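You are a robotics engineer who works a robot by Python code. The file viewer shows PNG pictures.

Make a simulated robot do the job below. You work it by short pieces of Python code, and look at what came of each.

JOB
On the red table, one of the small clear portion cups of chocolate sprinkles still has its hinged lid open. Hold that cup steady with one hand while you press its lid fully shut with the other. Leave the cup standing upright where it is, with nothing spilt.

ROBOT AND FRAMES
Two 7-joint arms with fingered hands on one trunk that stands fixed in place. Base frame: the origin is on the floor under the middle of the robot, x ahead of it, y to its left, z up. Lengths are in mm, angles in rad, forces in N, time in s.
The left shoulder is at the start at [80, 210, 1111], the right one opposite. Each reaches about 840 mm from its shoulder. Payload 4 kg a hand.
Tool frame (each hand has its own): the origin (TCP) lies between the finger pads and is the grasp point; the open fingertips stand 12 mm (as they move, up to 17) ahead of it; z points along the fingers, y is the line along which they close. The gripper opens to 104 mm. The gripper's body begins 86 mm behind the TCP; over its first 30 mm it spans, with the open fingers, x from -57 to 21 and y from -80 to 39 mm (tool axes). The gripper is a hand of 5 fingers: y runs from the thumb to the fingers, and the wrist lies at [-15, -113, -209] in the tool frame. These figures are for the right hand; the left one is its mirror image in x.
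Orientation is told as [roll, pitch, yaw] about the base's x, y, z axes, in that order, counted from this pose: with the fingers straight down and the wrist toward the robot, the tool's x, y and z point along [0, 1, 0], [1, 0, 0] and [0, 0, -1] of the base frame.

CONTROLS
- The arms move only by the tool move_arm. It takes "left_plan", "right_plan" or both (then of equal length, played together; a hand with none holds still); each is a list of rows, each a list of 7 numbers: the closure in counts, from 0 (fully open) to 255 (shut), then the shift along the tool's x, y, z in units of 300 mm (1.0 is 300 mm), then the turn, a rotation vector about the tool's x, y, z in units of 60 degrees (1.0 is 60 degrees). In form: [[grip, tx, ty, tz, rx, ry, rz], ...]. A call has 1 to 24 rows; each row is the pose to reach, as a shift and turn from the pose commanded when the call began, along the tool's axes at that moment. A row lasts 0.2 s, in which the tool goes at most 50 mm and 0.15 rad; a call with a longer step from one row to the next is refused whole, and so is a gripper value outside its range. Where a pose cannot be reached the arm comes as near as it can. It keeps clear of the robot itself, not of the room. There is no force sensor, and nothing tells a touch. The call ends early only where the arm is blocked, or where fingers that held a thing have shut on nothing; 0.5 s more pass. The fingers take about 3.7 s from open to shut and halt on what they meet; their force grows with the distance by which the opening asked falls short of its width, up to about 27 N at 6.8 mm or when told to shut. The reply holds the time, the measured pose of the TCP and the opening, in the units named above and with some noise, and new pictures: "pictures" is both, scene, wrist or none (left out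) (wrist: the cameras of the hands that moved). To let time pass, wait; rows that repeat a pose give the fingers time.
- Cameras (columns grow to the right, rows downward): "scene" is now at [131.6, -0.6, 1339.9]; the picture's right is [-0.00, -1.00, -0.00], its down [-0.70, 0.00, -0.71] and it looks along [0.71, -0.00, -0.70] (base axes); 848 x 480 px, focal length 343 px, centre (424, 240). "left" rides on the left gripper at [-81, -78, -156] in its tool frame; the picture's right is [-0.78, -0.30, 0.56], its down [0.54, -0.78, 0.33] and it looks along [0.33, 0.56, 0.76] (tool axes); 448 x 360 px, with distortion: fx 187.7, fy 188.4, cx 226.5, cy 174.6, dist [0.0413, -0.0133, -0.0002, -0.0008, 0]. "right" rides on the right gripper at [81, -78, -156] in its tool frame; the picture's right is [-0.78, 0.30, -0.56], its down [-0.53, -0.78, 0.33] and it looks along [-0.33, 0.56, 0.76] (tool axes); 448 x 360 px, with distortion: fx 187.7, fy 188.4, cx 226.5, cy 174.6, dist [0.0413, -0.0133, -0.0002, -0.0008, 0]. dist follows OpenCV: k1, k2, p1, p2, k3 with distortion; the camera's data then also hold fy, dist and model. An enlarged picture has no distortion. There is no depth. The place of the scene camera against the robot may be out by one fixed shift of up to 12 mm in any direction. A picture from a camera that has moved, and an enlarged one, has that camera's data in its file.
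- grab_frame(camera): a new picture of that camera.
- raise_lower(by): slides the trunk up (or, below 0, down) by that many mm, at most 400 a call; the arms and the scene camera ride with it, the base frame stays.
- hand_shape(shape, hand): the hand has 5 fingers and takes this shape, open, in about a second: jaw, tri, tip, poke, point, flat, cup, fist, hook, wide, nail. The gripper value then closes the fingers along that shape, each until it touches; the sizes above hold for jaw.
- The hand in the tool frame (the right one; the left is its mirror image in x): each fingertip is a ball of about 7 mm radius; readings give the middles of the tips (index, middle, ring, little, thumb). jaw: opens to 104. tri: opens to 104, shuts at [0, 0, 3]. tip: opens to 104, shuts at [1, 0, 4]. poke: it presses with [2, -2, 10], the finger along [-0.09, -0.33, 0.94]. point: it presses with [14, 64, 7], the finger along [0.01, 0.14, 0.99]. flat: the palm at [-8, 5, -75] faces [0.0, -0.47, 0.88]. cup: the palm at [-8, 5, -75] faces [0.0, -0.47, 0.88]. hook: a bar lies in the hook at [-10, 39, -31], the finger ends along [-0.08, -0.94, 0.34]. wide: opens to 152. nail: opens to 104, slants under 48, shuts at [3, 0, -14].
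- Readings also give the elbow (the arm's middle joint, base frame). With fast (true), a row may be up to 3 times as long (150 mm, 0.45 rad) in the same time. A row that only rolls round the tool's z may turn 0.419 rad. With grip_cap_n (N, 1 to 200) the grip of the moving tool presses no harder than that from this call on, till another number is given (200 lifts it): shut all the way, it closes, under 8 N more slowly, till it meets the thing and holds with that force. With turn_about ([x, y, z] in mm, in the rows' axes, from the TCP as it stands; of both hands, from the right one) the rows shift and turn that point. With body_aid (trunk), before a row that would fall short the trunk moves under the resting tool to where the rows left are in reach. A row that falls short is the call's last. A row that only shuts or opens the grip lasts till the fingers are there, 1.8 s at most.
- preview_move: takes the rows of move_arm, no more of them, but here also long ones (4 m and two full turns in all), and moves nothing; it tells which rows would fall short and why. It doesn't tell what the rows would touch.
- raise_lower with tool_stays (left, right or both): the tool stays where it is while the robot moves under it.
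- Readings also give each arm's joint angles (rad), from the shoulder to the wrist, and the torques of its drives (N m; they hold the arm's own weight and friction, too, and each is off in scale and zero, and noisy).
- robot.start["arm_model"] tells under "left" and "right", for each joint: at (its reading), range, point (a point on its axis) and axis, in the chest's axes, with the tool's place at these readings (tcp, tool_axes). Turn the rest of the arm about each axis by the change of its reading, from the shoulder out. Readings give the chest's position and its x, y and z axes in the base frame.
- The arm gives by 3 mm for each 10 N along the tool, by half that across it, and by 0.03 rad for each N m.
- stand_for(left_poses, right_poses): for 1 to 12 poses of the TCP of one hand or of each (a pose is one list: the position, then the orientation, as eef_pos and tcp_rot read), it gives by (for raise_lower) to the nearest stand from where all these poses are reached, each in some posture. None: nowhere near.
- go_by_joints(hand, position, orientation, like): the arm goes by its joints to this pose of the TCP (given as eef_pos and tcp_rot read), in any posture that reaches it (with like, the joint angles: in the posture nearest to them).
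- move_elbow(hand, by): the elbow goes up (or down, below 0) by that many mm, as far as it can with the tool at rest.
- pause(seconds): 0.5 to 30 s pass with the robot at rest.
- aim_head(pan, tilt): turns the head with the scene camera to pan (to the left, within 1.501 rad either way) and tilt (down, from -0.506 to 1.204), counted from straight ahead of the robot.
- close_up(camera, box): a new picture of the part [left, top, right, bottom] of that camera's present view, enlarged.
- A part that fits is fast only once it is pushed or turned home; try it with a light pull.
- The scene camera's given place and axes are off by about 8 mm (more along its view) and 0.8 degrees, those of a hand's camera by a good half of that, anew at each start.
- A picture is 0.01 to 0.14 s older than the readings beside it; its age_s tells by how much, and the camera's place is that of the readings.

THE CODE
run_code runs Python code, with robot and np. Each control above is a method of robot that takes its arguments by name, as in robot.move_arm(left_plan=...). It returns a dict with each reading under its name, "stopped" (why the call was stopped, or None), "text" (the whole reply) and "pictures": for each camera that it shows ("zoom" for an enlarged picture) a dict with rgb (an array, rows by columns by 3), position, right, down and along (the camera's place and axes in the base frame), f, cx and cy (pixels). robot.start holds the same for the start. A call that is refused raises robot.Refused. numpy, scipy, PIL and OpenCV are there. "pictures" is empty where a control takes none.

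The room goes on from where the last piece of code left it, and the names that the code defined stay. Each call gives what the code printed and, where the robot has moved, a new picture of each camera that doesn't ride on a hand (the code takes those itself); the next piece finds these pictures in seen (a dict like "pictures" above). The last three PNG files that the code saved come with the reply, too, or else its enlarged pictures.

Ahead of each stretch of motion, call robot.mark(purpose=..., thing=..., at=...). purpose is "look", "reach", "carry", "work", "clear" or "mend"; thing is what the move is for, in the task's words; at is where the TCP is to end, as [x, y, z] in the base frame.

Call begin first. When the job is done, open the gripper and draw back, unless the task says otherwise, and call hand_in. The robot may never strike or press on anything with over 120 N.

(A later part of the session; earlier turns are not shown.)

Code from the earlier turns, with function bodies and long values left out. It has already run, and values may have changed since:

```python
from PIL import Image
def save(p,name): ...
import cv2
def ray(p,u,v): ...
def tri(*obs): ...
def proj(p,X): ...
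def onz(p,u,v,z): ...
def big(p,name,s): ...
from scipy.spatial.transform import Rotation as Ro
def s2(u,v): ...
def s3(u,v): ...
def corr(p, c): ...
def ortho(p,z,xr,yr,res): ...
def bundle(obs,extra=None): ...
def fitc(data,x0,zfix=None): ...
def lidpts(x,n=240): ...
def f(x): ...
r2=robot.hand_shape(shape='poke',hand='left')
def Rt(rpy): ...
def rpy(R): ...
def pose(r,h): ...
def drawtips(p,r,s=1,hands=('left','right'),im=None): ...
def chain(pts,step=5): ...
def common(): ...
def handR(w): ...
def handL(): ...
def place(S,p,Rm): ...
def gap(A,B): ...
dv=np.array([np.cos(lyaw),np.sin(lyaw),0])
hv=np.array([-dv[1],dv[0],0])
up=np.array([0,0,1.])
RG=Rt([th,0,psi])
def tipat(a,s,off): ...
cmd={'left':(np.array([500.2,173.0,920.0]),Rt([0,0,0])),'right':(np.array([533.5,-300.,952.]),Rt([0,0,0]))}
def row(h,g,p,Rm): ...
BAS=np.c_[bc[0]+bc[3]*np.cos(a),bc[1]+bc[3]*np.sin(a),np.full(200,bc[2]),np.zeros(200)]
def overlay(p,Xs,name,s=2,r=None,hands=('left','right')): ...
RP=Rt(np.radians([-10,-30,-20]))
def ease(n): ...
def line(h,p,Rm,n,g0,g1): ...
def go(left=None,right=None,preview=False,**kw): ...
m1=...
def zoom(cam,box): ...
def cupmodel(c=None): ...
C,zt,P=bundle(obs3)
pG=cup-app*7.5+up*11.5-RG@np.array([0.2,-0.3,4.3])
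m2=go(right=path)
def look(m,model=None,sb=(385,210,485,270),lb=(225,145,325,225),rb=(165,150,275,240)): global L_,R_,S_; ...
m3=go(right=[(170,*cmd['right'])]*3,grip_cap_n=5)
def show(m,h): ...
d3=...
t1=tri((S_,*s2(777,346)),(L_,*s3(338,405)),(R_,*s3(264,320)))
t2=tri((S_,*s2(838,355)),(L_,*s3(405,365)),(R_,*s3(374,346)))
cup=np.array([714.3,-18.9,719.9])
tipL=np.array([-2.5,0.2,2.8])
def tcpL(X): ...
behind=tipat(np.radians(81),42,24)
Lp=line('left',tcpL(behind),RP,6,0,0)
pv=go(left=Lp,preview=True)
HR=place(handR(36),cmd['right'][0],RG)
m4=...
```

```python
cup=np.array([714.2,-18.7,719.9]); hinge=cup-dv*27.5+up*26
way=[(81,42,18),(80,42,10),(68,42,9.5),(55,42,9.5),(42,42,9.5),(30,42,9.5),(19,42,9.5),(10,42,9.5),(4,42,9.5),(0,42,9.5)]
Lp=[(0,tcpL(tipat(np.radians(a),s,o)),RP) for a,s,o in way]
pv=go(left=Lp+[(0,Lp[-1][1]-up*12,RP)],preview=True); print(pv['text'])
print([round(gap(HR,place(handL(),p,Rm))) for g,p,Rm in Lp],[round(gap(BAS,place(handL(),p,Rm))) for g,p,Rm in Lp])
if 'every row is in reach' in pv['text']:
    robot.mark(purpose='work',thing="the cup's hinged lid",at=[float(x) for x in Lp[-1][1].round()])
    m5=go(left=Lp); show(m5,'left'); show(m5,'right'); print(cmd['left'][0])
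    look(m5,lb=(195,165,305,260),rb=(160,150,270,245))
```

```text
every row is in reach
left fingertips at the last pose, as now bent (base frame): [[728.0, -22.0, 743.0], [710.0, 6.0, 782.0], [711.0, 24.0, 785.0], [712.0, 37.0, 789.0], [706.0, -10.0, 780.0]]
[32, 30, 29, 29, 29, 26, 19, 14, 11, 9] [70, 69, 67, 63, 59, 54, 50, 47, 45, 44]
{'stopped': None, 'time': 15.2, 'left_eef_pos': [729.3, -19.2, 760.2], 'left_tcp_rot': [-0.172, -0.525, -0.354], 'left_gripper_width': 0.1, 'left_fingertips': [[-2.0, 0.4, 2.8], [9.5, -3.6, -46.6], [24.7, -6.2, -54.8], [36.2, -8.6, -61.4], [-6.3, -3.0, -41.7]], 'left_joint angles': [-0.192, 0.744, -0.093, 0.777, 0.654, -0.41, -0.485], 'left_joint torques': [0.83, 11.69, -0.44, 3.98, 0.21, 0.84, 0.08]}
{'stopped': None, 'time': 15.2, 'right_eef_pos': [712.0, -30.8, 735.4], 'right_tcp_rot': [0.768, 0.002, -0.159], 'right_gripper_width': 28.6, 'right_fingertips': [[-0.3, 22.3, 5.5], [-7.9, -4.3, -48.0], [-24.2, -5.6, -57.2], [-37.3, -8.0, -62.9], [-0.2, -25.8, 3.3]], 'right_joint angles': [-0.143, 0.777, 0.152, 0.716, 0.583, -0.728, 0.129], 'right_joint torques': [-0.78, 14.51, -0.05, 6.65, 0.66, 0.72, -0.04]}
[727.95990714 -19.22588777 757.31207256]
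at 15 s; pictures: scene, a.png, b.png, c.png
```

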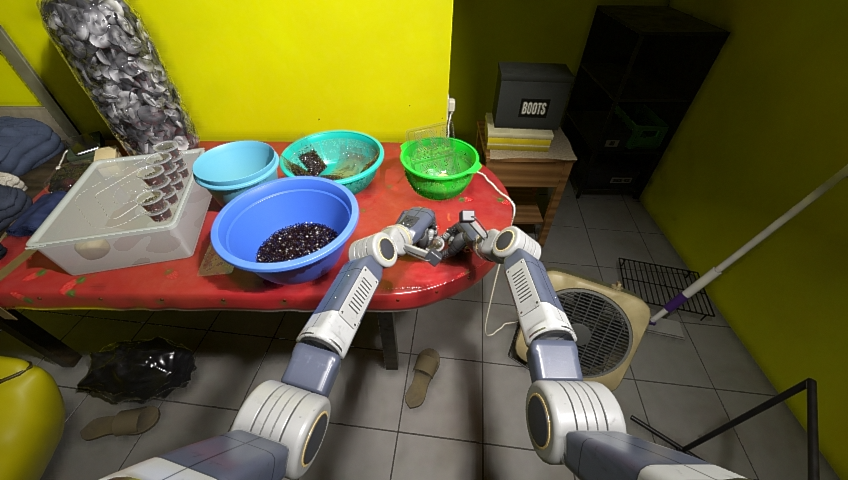

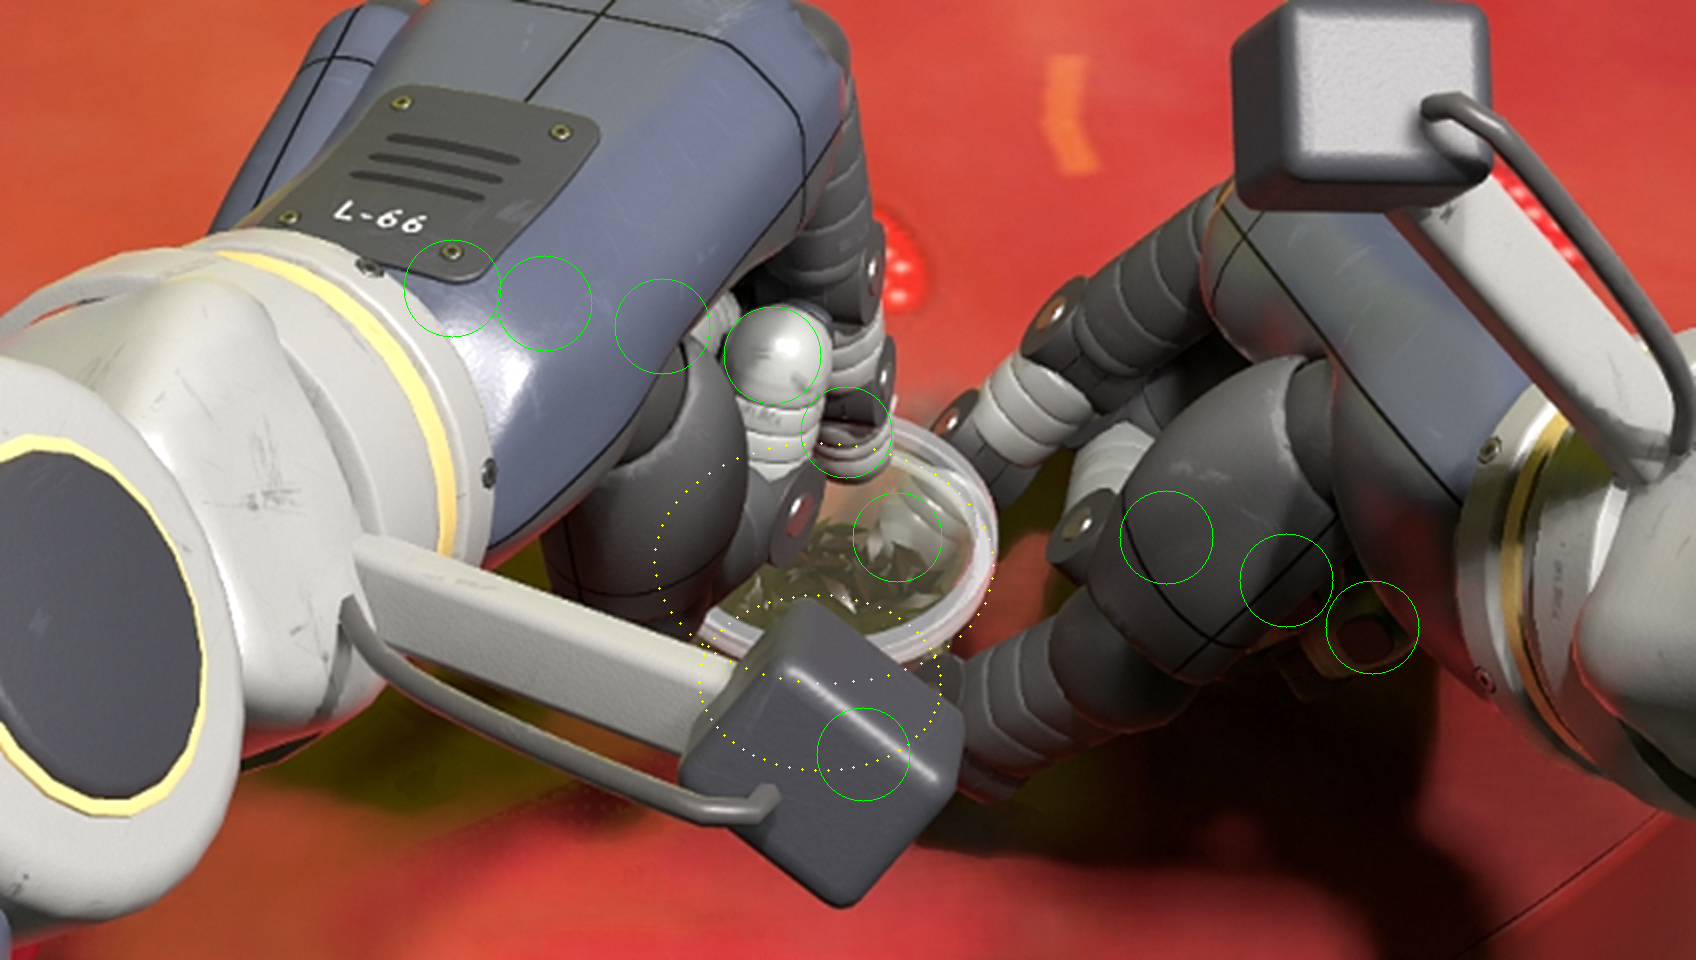

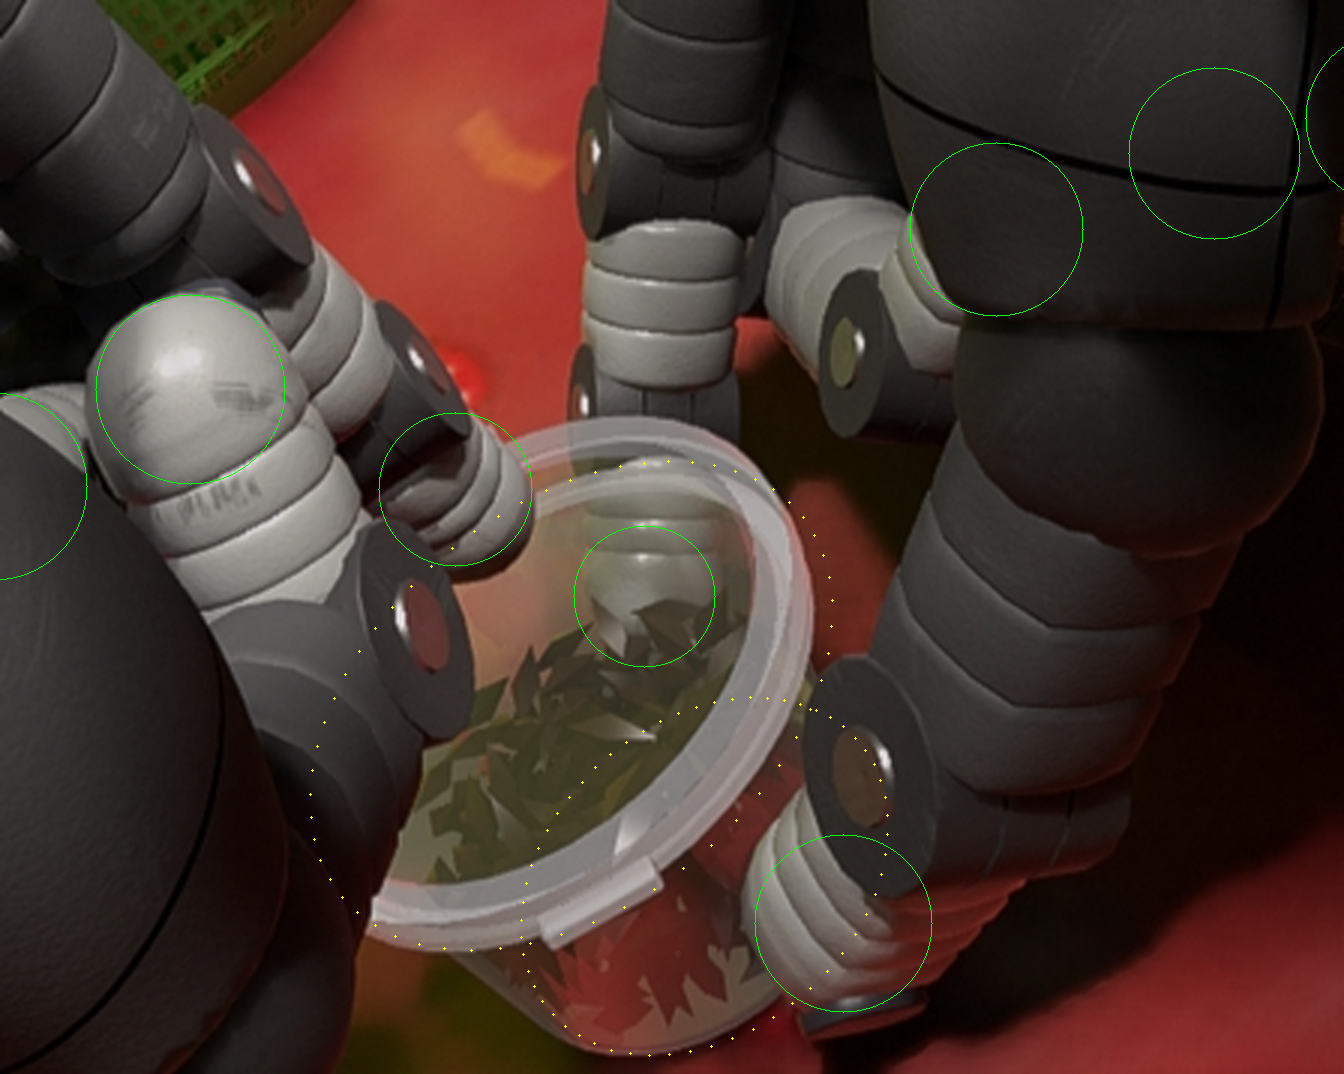

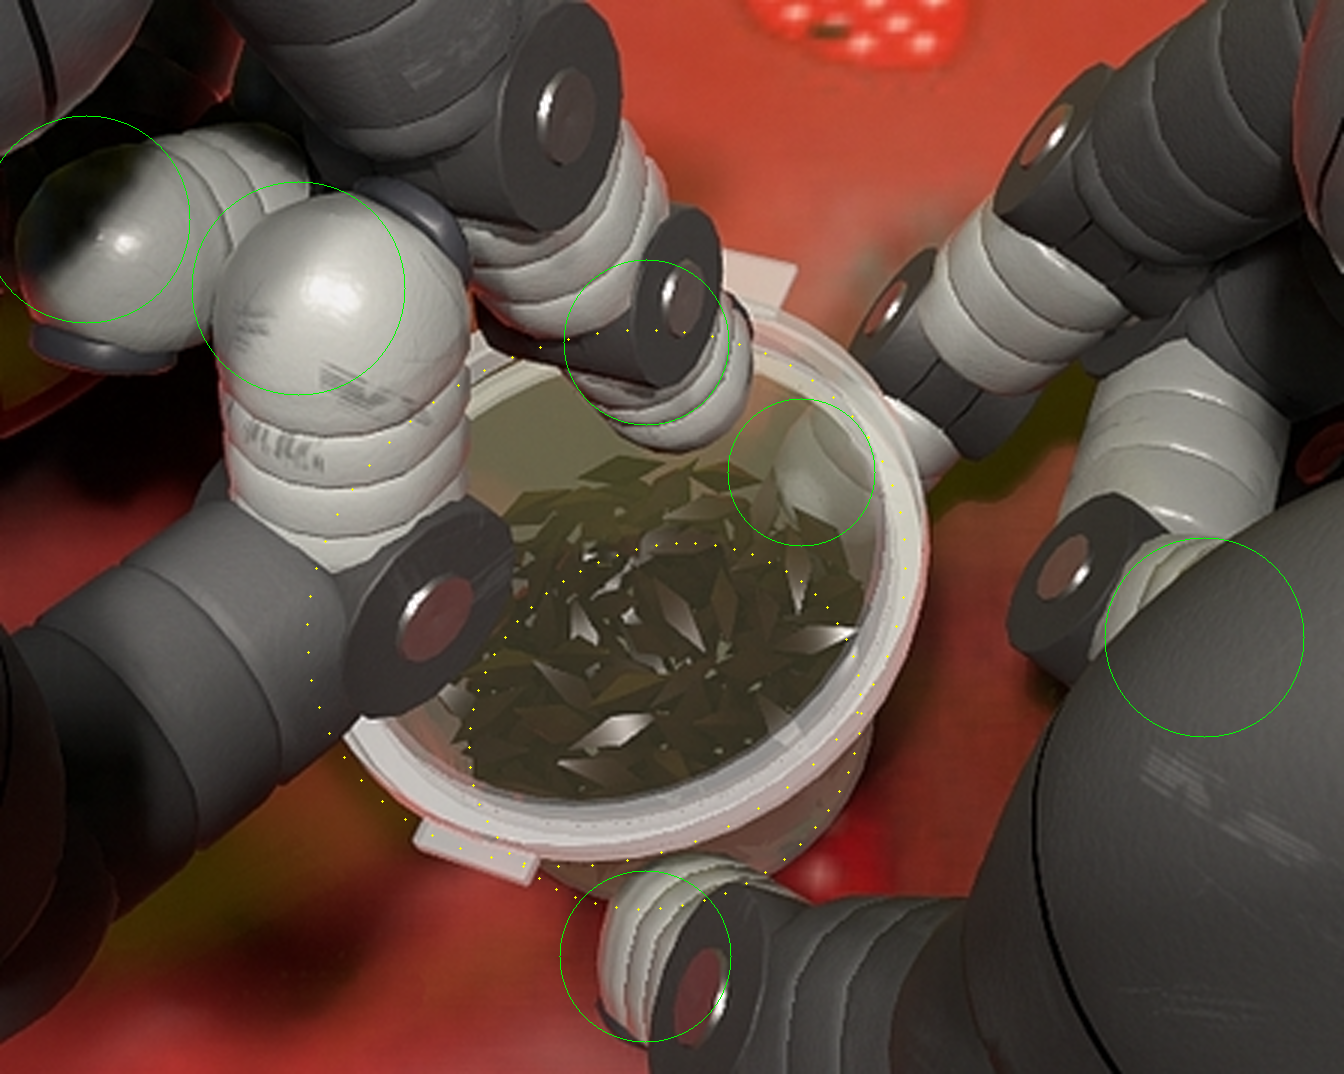

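```python
def rel(X): d=np.array(X)-cup; return np.round([d@dv,d@hv,d[2]],1)
X,e=tri((S_,*s2(852,430)),(L_,*s3(460,503)),(R_,*s3(672,370))); print('tip',rel(X),e)
for a,b in (((551,948),(414,845)),((663,886),(529,884))):
    X,e=tri((L_,*s3(*a)),(R_,*s3(*b))); print('hinge',rel(X),e)
print('C mark in right view',onz(R_,*s3(828,32),zt)-P['C'])
for z in (746,748,750,752): print(z,rel(onz(R_,*s3(797,264),z)))
am=robot.start['arm_model']
def fk(h,q):
    m=am[h]; pts=np.array(m['point'],float); ax=np.array(m['axis'],float); t=np.array(m['tcp'],float)
    for i in range(7):
        Rm=Ro.from_rotvec(ax[i]*(q[i]-m['at'][i])).as_matrix()
        pts[i+1:]=(pts[i+1:]-pts[i])@Rm.T+pts[i]; ax[i+1:]=ax[i+1:]@Rm.T; t=Rm@(t-pts[i])+pts[i]
    return t,pts,ax
def grav(h,q):
    t,pts,ax=fk(h,q); cols=[]
    for c,n in ((pts[3],3),(pts[5],5),(0.5*(pts[6]+t),7)):
        cols.append([np.cross(ax[i],c-pts[i])[2]/1000 if i<n else 0 for i in range(7)])
    return np.array(cols).T
A=np.vstack([np.c_[grav('left',m['left_joint angles']),np.eye(7)] for m in (robot.start,r2,m1,m2,m3,m4)]+[np.c_[np.zeros((7,3)),np.eye(7)*0.5]])
b=np.r_[np.concatenate([m['left_joint torques'] for m in (robot.start,r2,m1,m2,m3,m4)]),np.zeros(7)]
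gp=np.linalg.lstsq(A,b,rcond=None)[0]; print(gp.round(2),np.std(A@gp-b))
def force(m):
    q=m['left_joint angles']; t,pts,ax=fk('left',q); J=np.cross(ax,t-pts)/1000
    return -np.linalg.lstsq(J,np.array(m['left_joint torques'])-np.c_[grav('left',q),np.eye(7)]@gp,rcond=None)[0].round(1)
print(force(m4),force(m5))
```

```text
tip [16.3  0.  36.8] [1.4, 1.2, 1.8]
hinge [-26.2   5.4  26.1] [1.3, 1.3]
hinge [-25.7  -4.5  25.7] [1.4, 1.4]
C mark in right view [-1.86164318 -1.69032005  0.00285013]
746 [35.8 -2.8 26.1]
748 [34.4 -3.7 28.1]
750 [33.  -4.6 30.1]
752 [31.7 -5.5 32.1]
[24.93  3.74 11.08  0.61 -0.1  -0.96 -0.41  0.12  0.22  0.09] 0.1407173563100029
[ 0.   0.3 -0.2] [-1.3  0.1  3.2]
at 15 s; pictures: none, as the robot has not moved
```

```python
p0=cmd['left'][0].copy()
Lp=[(0,p0-dv*b-up*d,RP) for b,d in ((1.8,1.2),(3,2.6),(3.8,4),(4.2,5))]
robot.mark(purpose='work',thing="the cup's hinged lid",at=[float(x) for x in Lp[-1][1].round()])
m6=go(left=Lp); show(m6,'left'); show(m6,'right'); print(cmd['left'][0],force(m6))
look(None,model=[],lb=(195,165,305,260),rb=(160,150,270,245))
```

```text
{'stopped': None, 'time': 16.5, 'left_eef_pos': [725.7, -18.3, 757.0], 'left_tcp_rot': [-0.172, -0.528, -0.349], 'left_gripper_width': 0.1, 'left_fingertips': [[-1.8, 1.3, 2.5], [9.5, -3.6, -46.6], [24.7, -6.2, -54.8], [36.2, -8.6, -61.4], [-6.3, -3.0, -41.7]], 'left_joint angles': [-0.192, 0.728, -0.096, 0.789, 0.663, -0.4, -0.494], 'left_joint torques': [0.76, 9.95, -0.75, 2.76, -0.13, -0.16, 0.12]}
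{'stopped': None, 'time': 16.5, 'right_eef_pos': [711.6, -30.5, 735.0], 'right_tcp_rot': [0.768, 0.004, -0.159], 'right_gripper_width': 28.4, 'right_fingertips': [[0.5, 21.4, 4.0], [-7.9, -4.3, -48.0], [-24.2, -5.6, -57.2], [-37.3, -8.0, -62.9], [-1.7, -25.2, 2.9]], 'right_joint angles': [-0.143, 0.775, 0.152, 0.716, 0.583, -0.728, 0.127], 'right_joint torques': [-0.89, 14.23, 0.17, 7.63, 0.84, 0.94, 0.01]}
[723.90301866 -18.13884778 752.31207256] [ 0.2 -0.2  5.1]
at 16 s; pictures: scene, a.png, b.png, c.png
```

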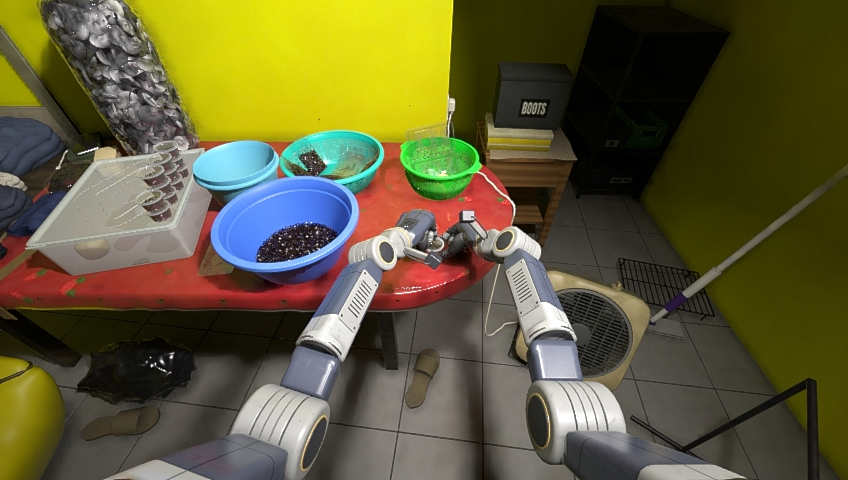

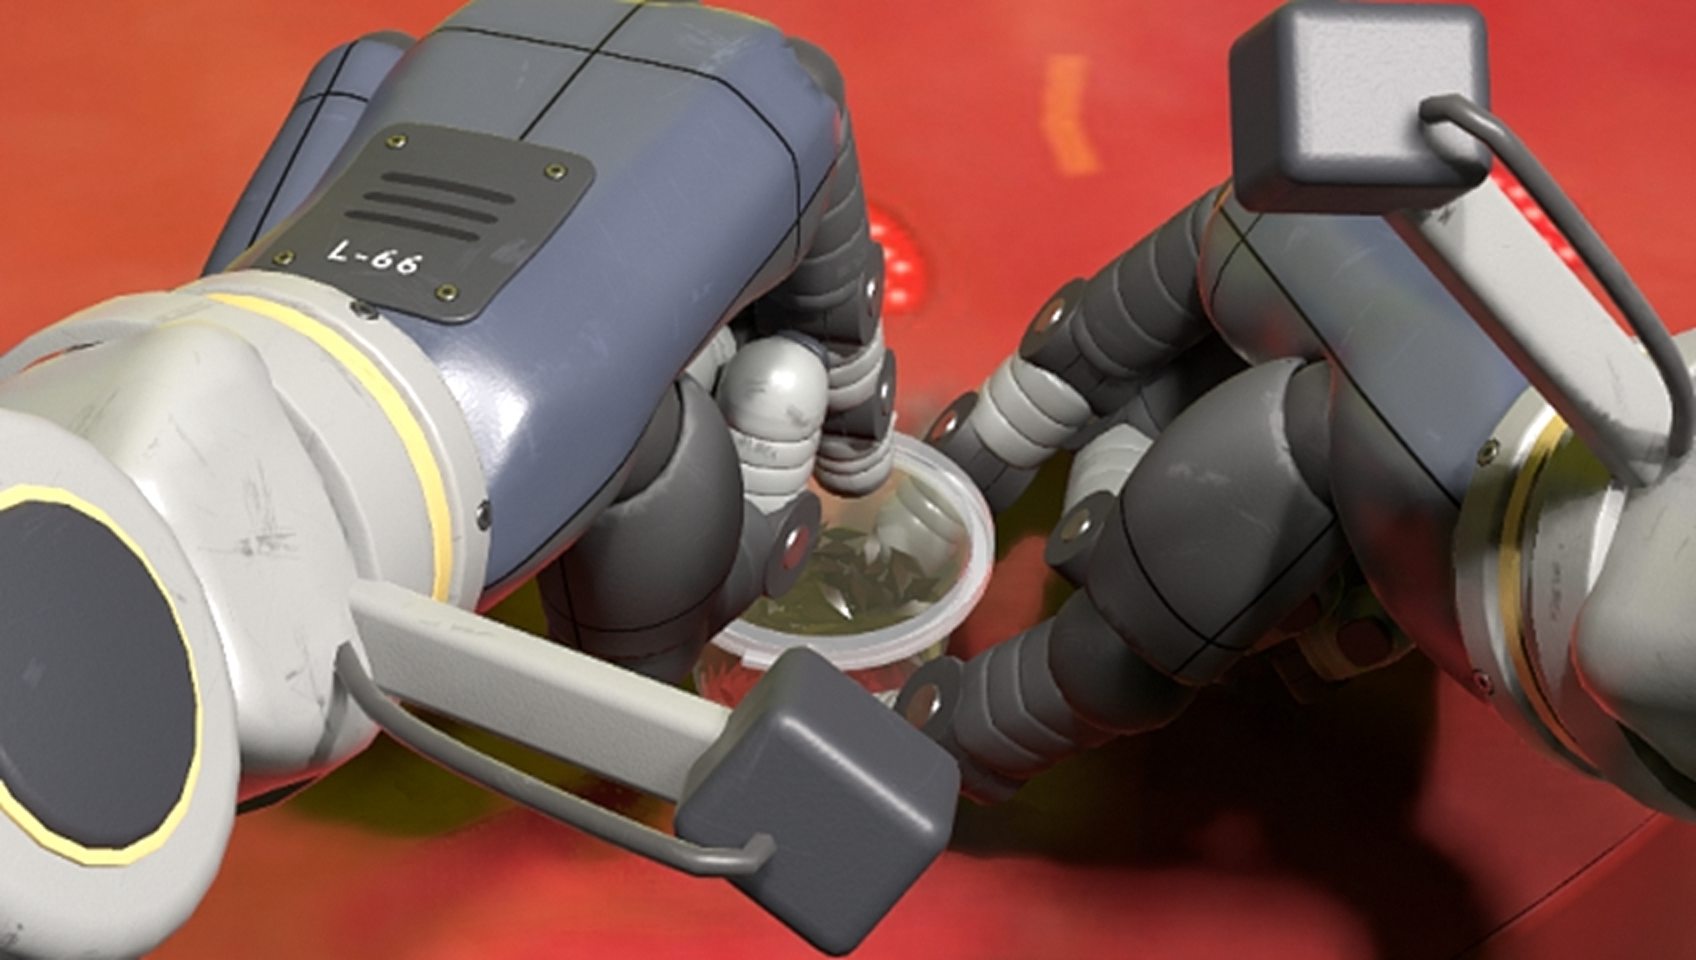

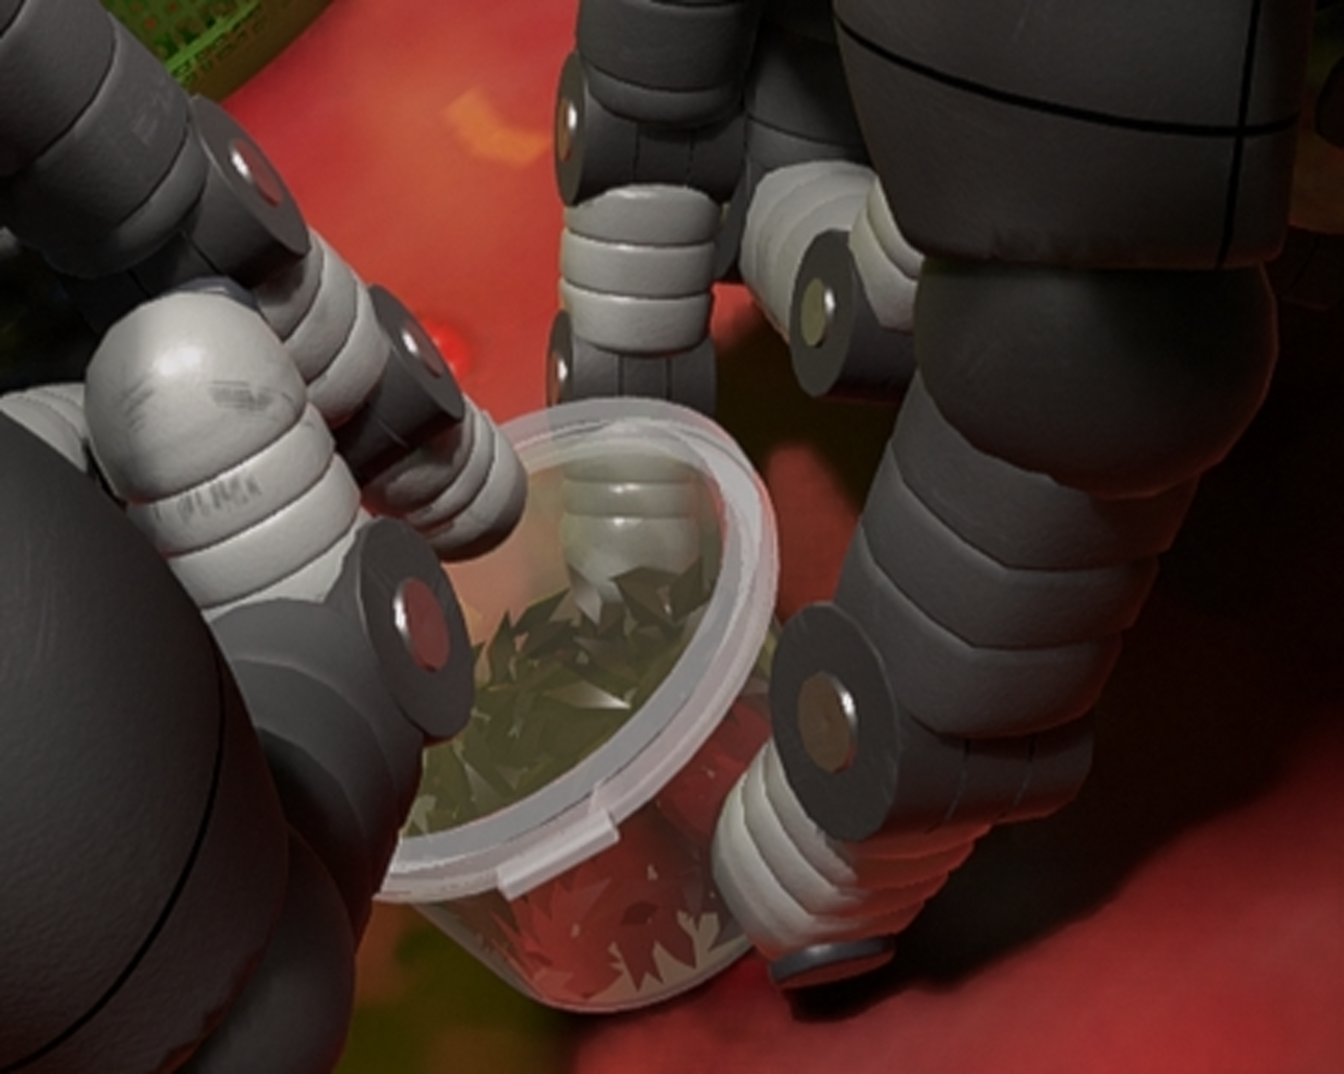

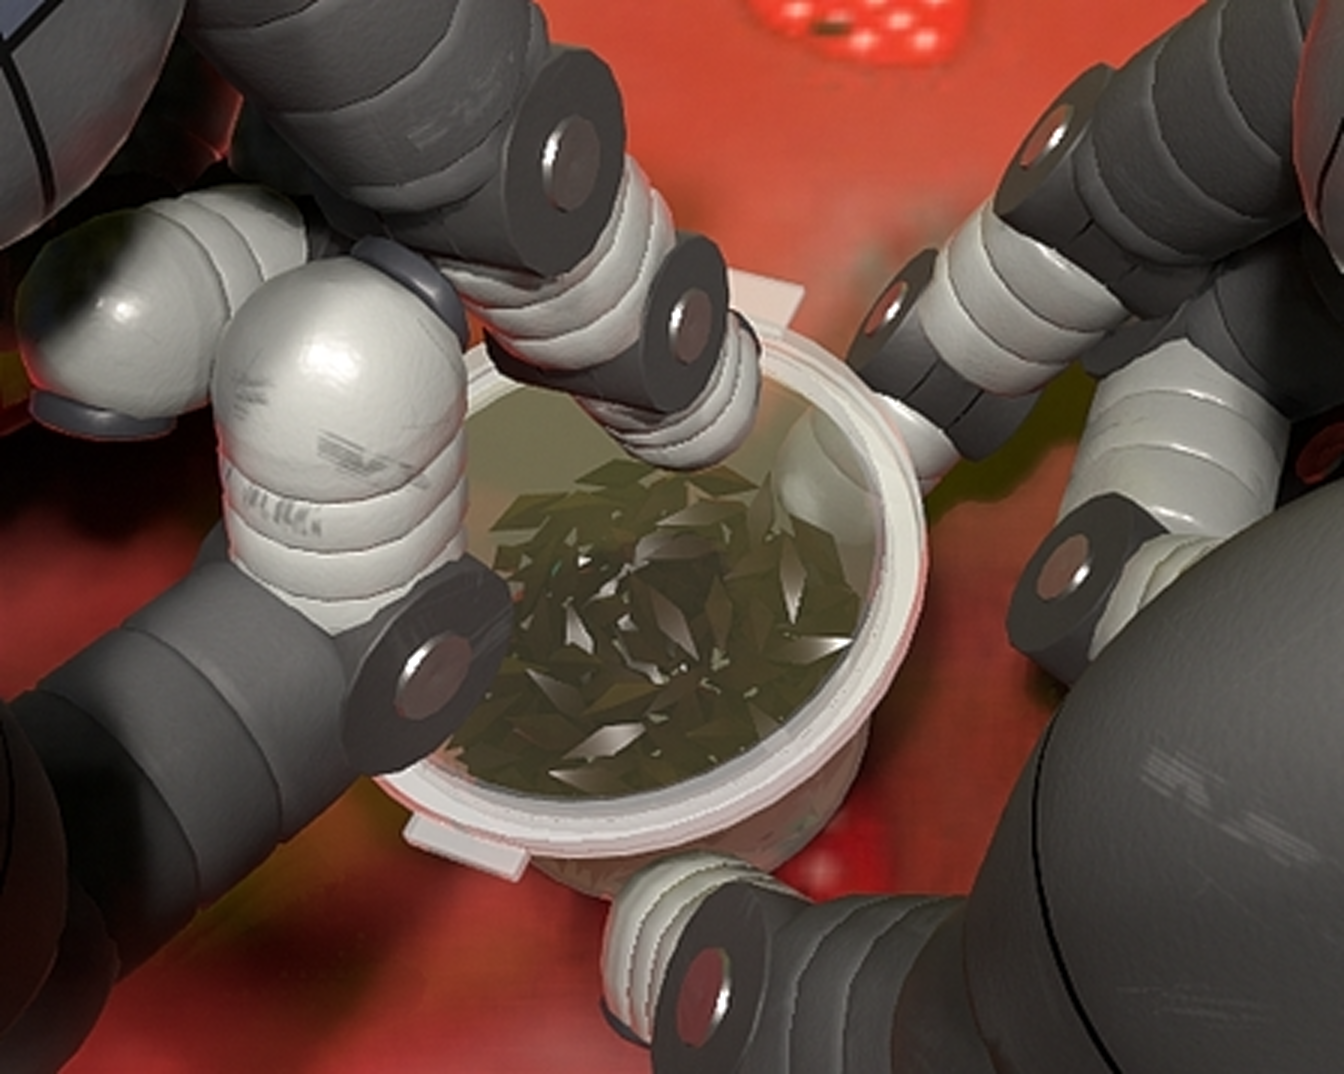

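```python
L6,R6=L_,R_
p0=cmd['left'][0].copy()
Lp=[(0,p0-dv*b-up*d,RP) for b,d in ((0.9,2),(2,4.5),(2.7,6.2),(3,7))]
robot.mark(purpose='work',thing="the cup's hinged lid",at=[float(x) for x in Lp[-1][1].round()])
m7=go(left=Lp); show(m7,'left'); show(m7,'right'); print(cmd['left'][0],force(m7))
look(None,model=[],lb=(195,165,305,260),rb=(160,150,270,245))
```

```text
{'stopped': None, 'time': 17.8, 'left_eef_pos': [724.2, -17.3, 755.1], 'left_tcp_rot': [-0.178, -0.543, -0.344], 'left_gripper_width': 0.1, 'left_fingertips': [[-0.7, 4.6, 4.4], [9.5, -3.6, -46.6], [24.7, -6.2, -54.8], [36.2, -8.6, -61.4], [-6.3, -3.0, -41.7]], 'left_joint angles': [-0.188, 0.716, -0.098, 0.792, 0.689, -0.384, -0.513], 'left_joint torques': [1.06, 4.84, -1.23, -0.58, -0.71, -1.67, -0.12]}
{'stopped': None, 'time': 17.8, 'right_eef_pos': [711.6, -30.7, 735.8], 'right_tcp_rot': [0.768, 0.002, -0.159], 'right_gripper_width': 28.4, 'right_fingertips': [[0.5, 21.4, 4.0], [-7.9, -4.3, -48.0], [-24.2, -5.6, -57.2], [-37.3, -8.0, -62.9], [0.0, -25.1, 3.4]], 'right_joint angles': [-0.143, 0.778, 0.152, 0.71, 0.585, -0.726, 0.126], 'right_joint torques': [-0.94, 15.04, -0.19, 7.16, 0.71, 0.72, 0.04]}
[721.00524119 -17.36239065 745.31207256] [ 3.1 -1.6 11. ]
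at 18 s; pictures: scene, a.png, b.png, c.png
```

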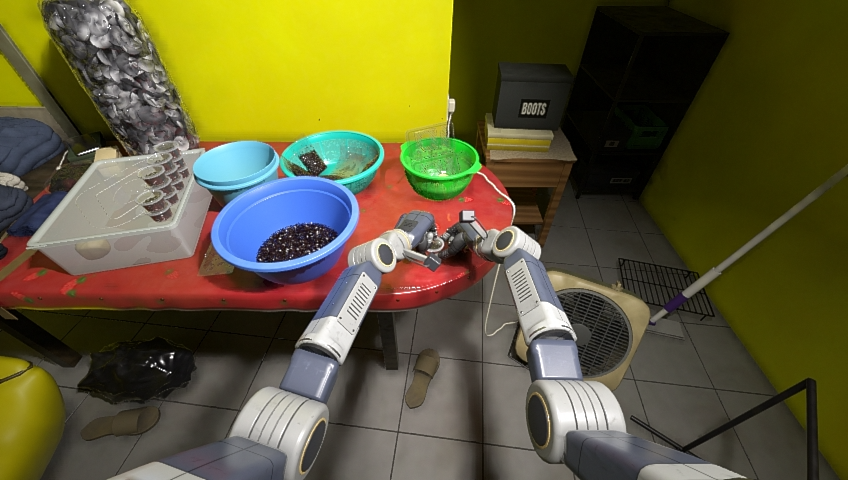

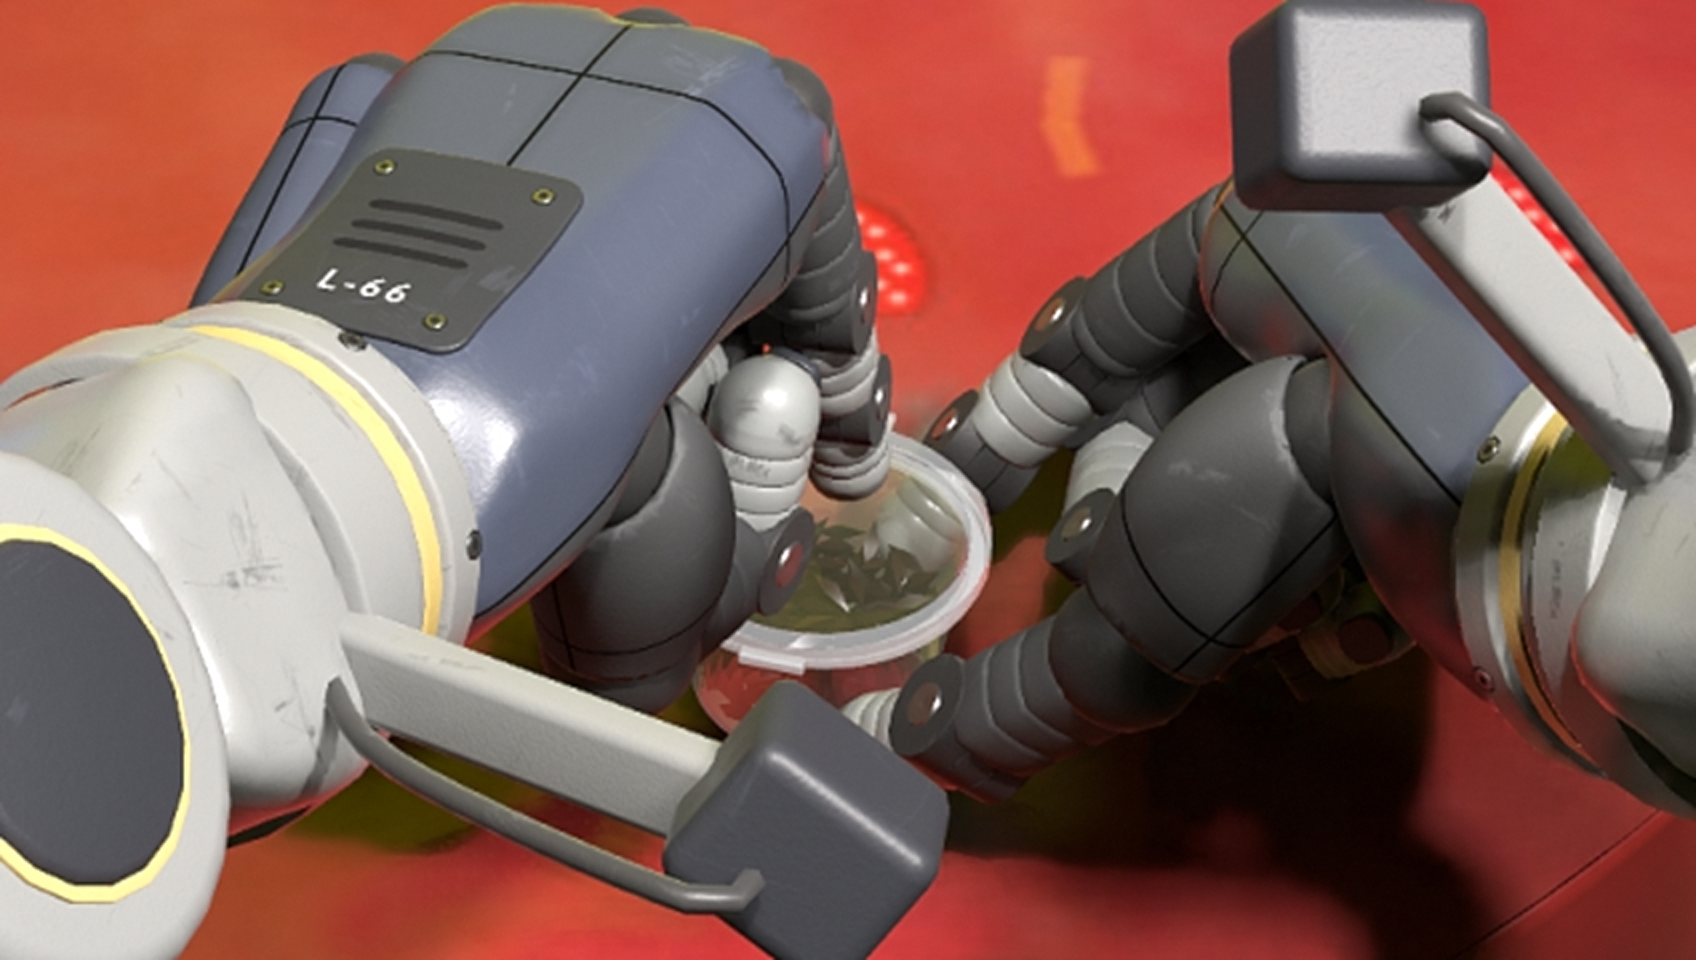

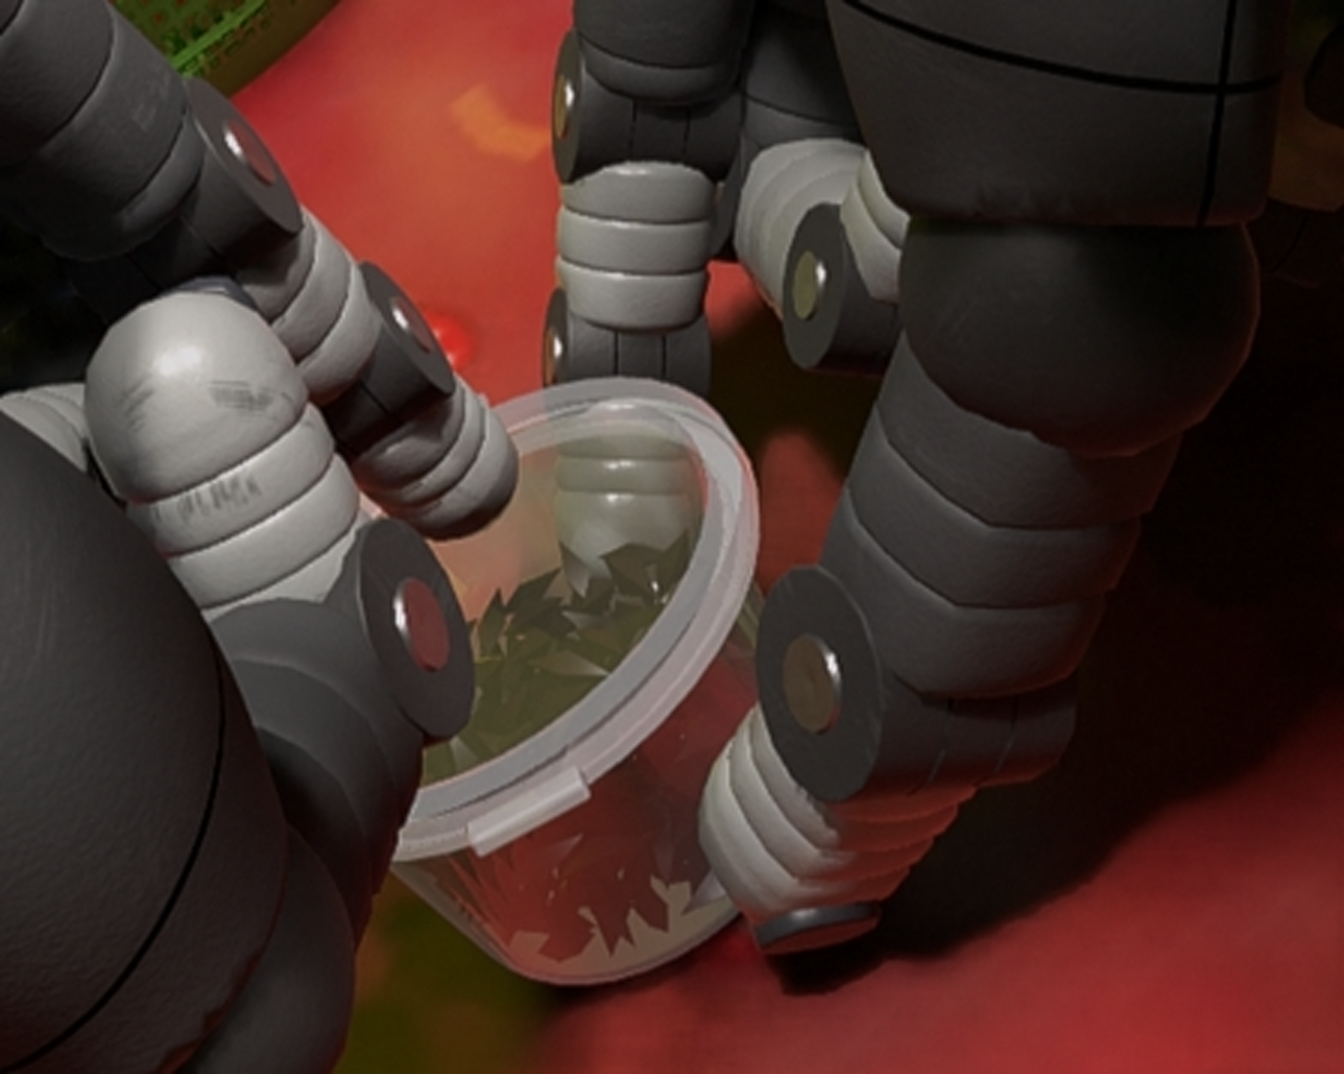

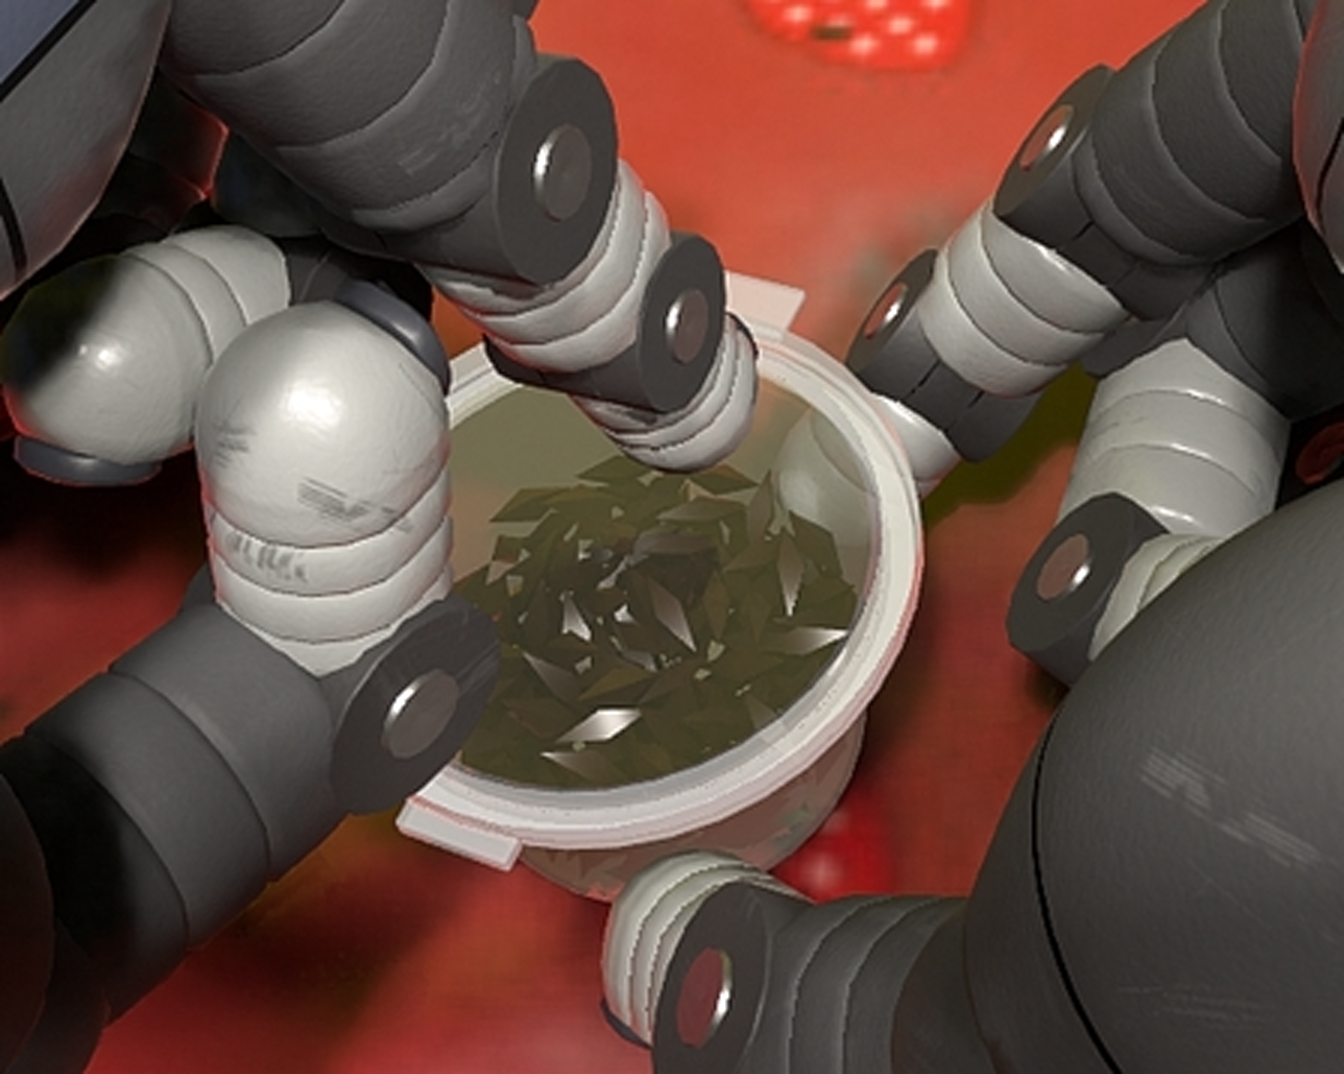

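```python
def enh(p,name,s,g=0.8):
    im=cv2.resize(p['rgb'],None,fx=s,fy=s,interpolation=cv2.INTER_CUBIC).astype(float)
    bl=cv2.GaussianBlur(im,(0,0),8); im=np.clip(im+1.2*(im-bl),0,255)
    Image.fromarray((255*(im/255)**g).astype(np.uint8)).save(name)
a=zoom('left',[212,190,274,245]); enh(a,'a.png',3)
b=zoom('right',[180,170,250,232]); enh(b,'b.png',3,1.2)
c=zoom('scene',[125,165,205,225]); big(c,'c.png',2)
```

```text
at 18 s; pictures: a.png, b.png, c.png
```

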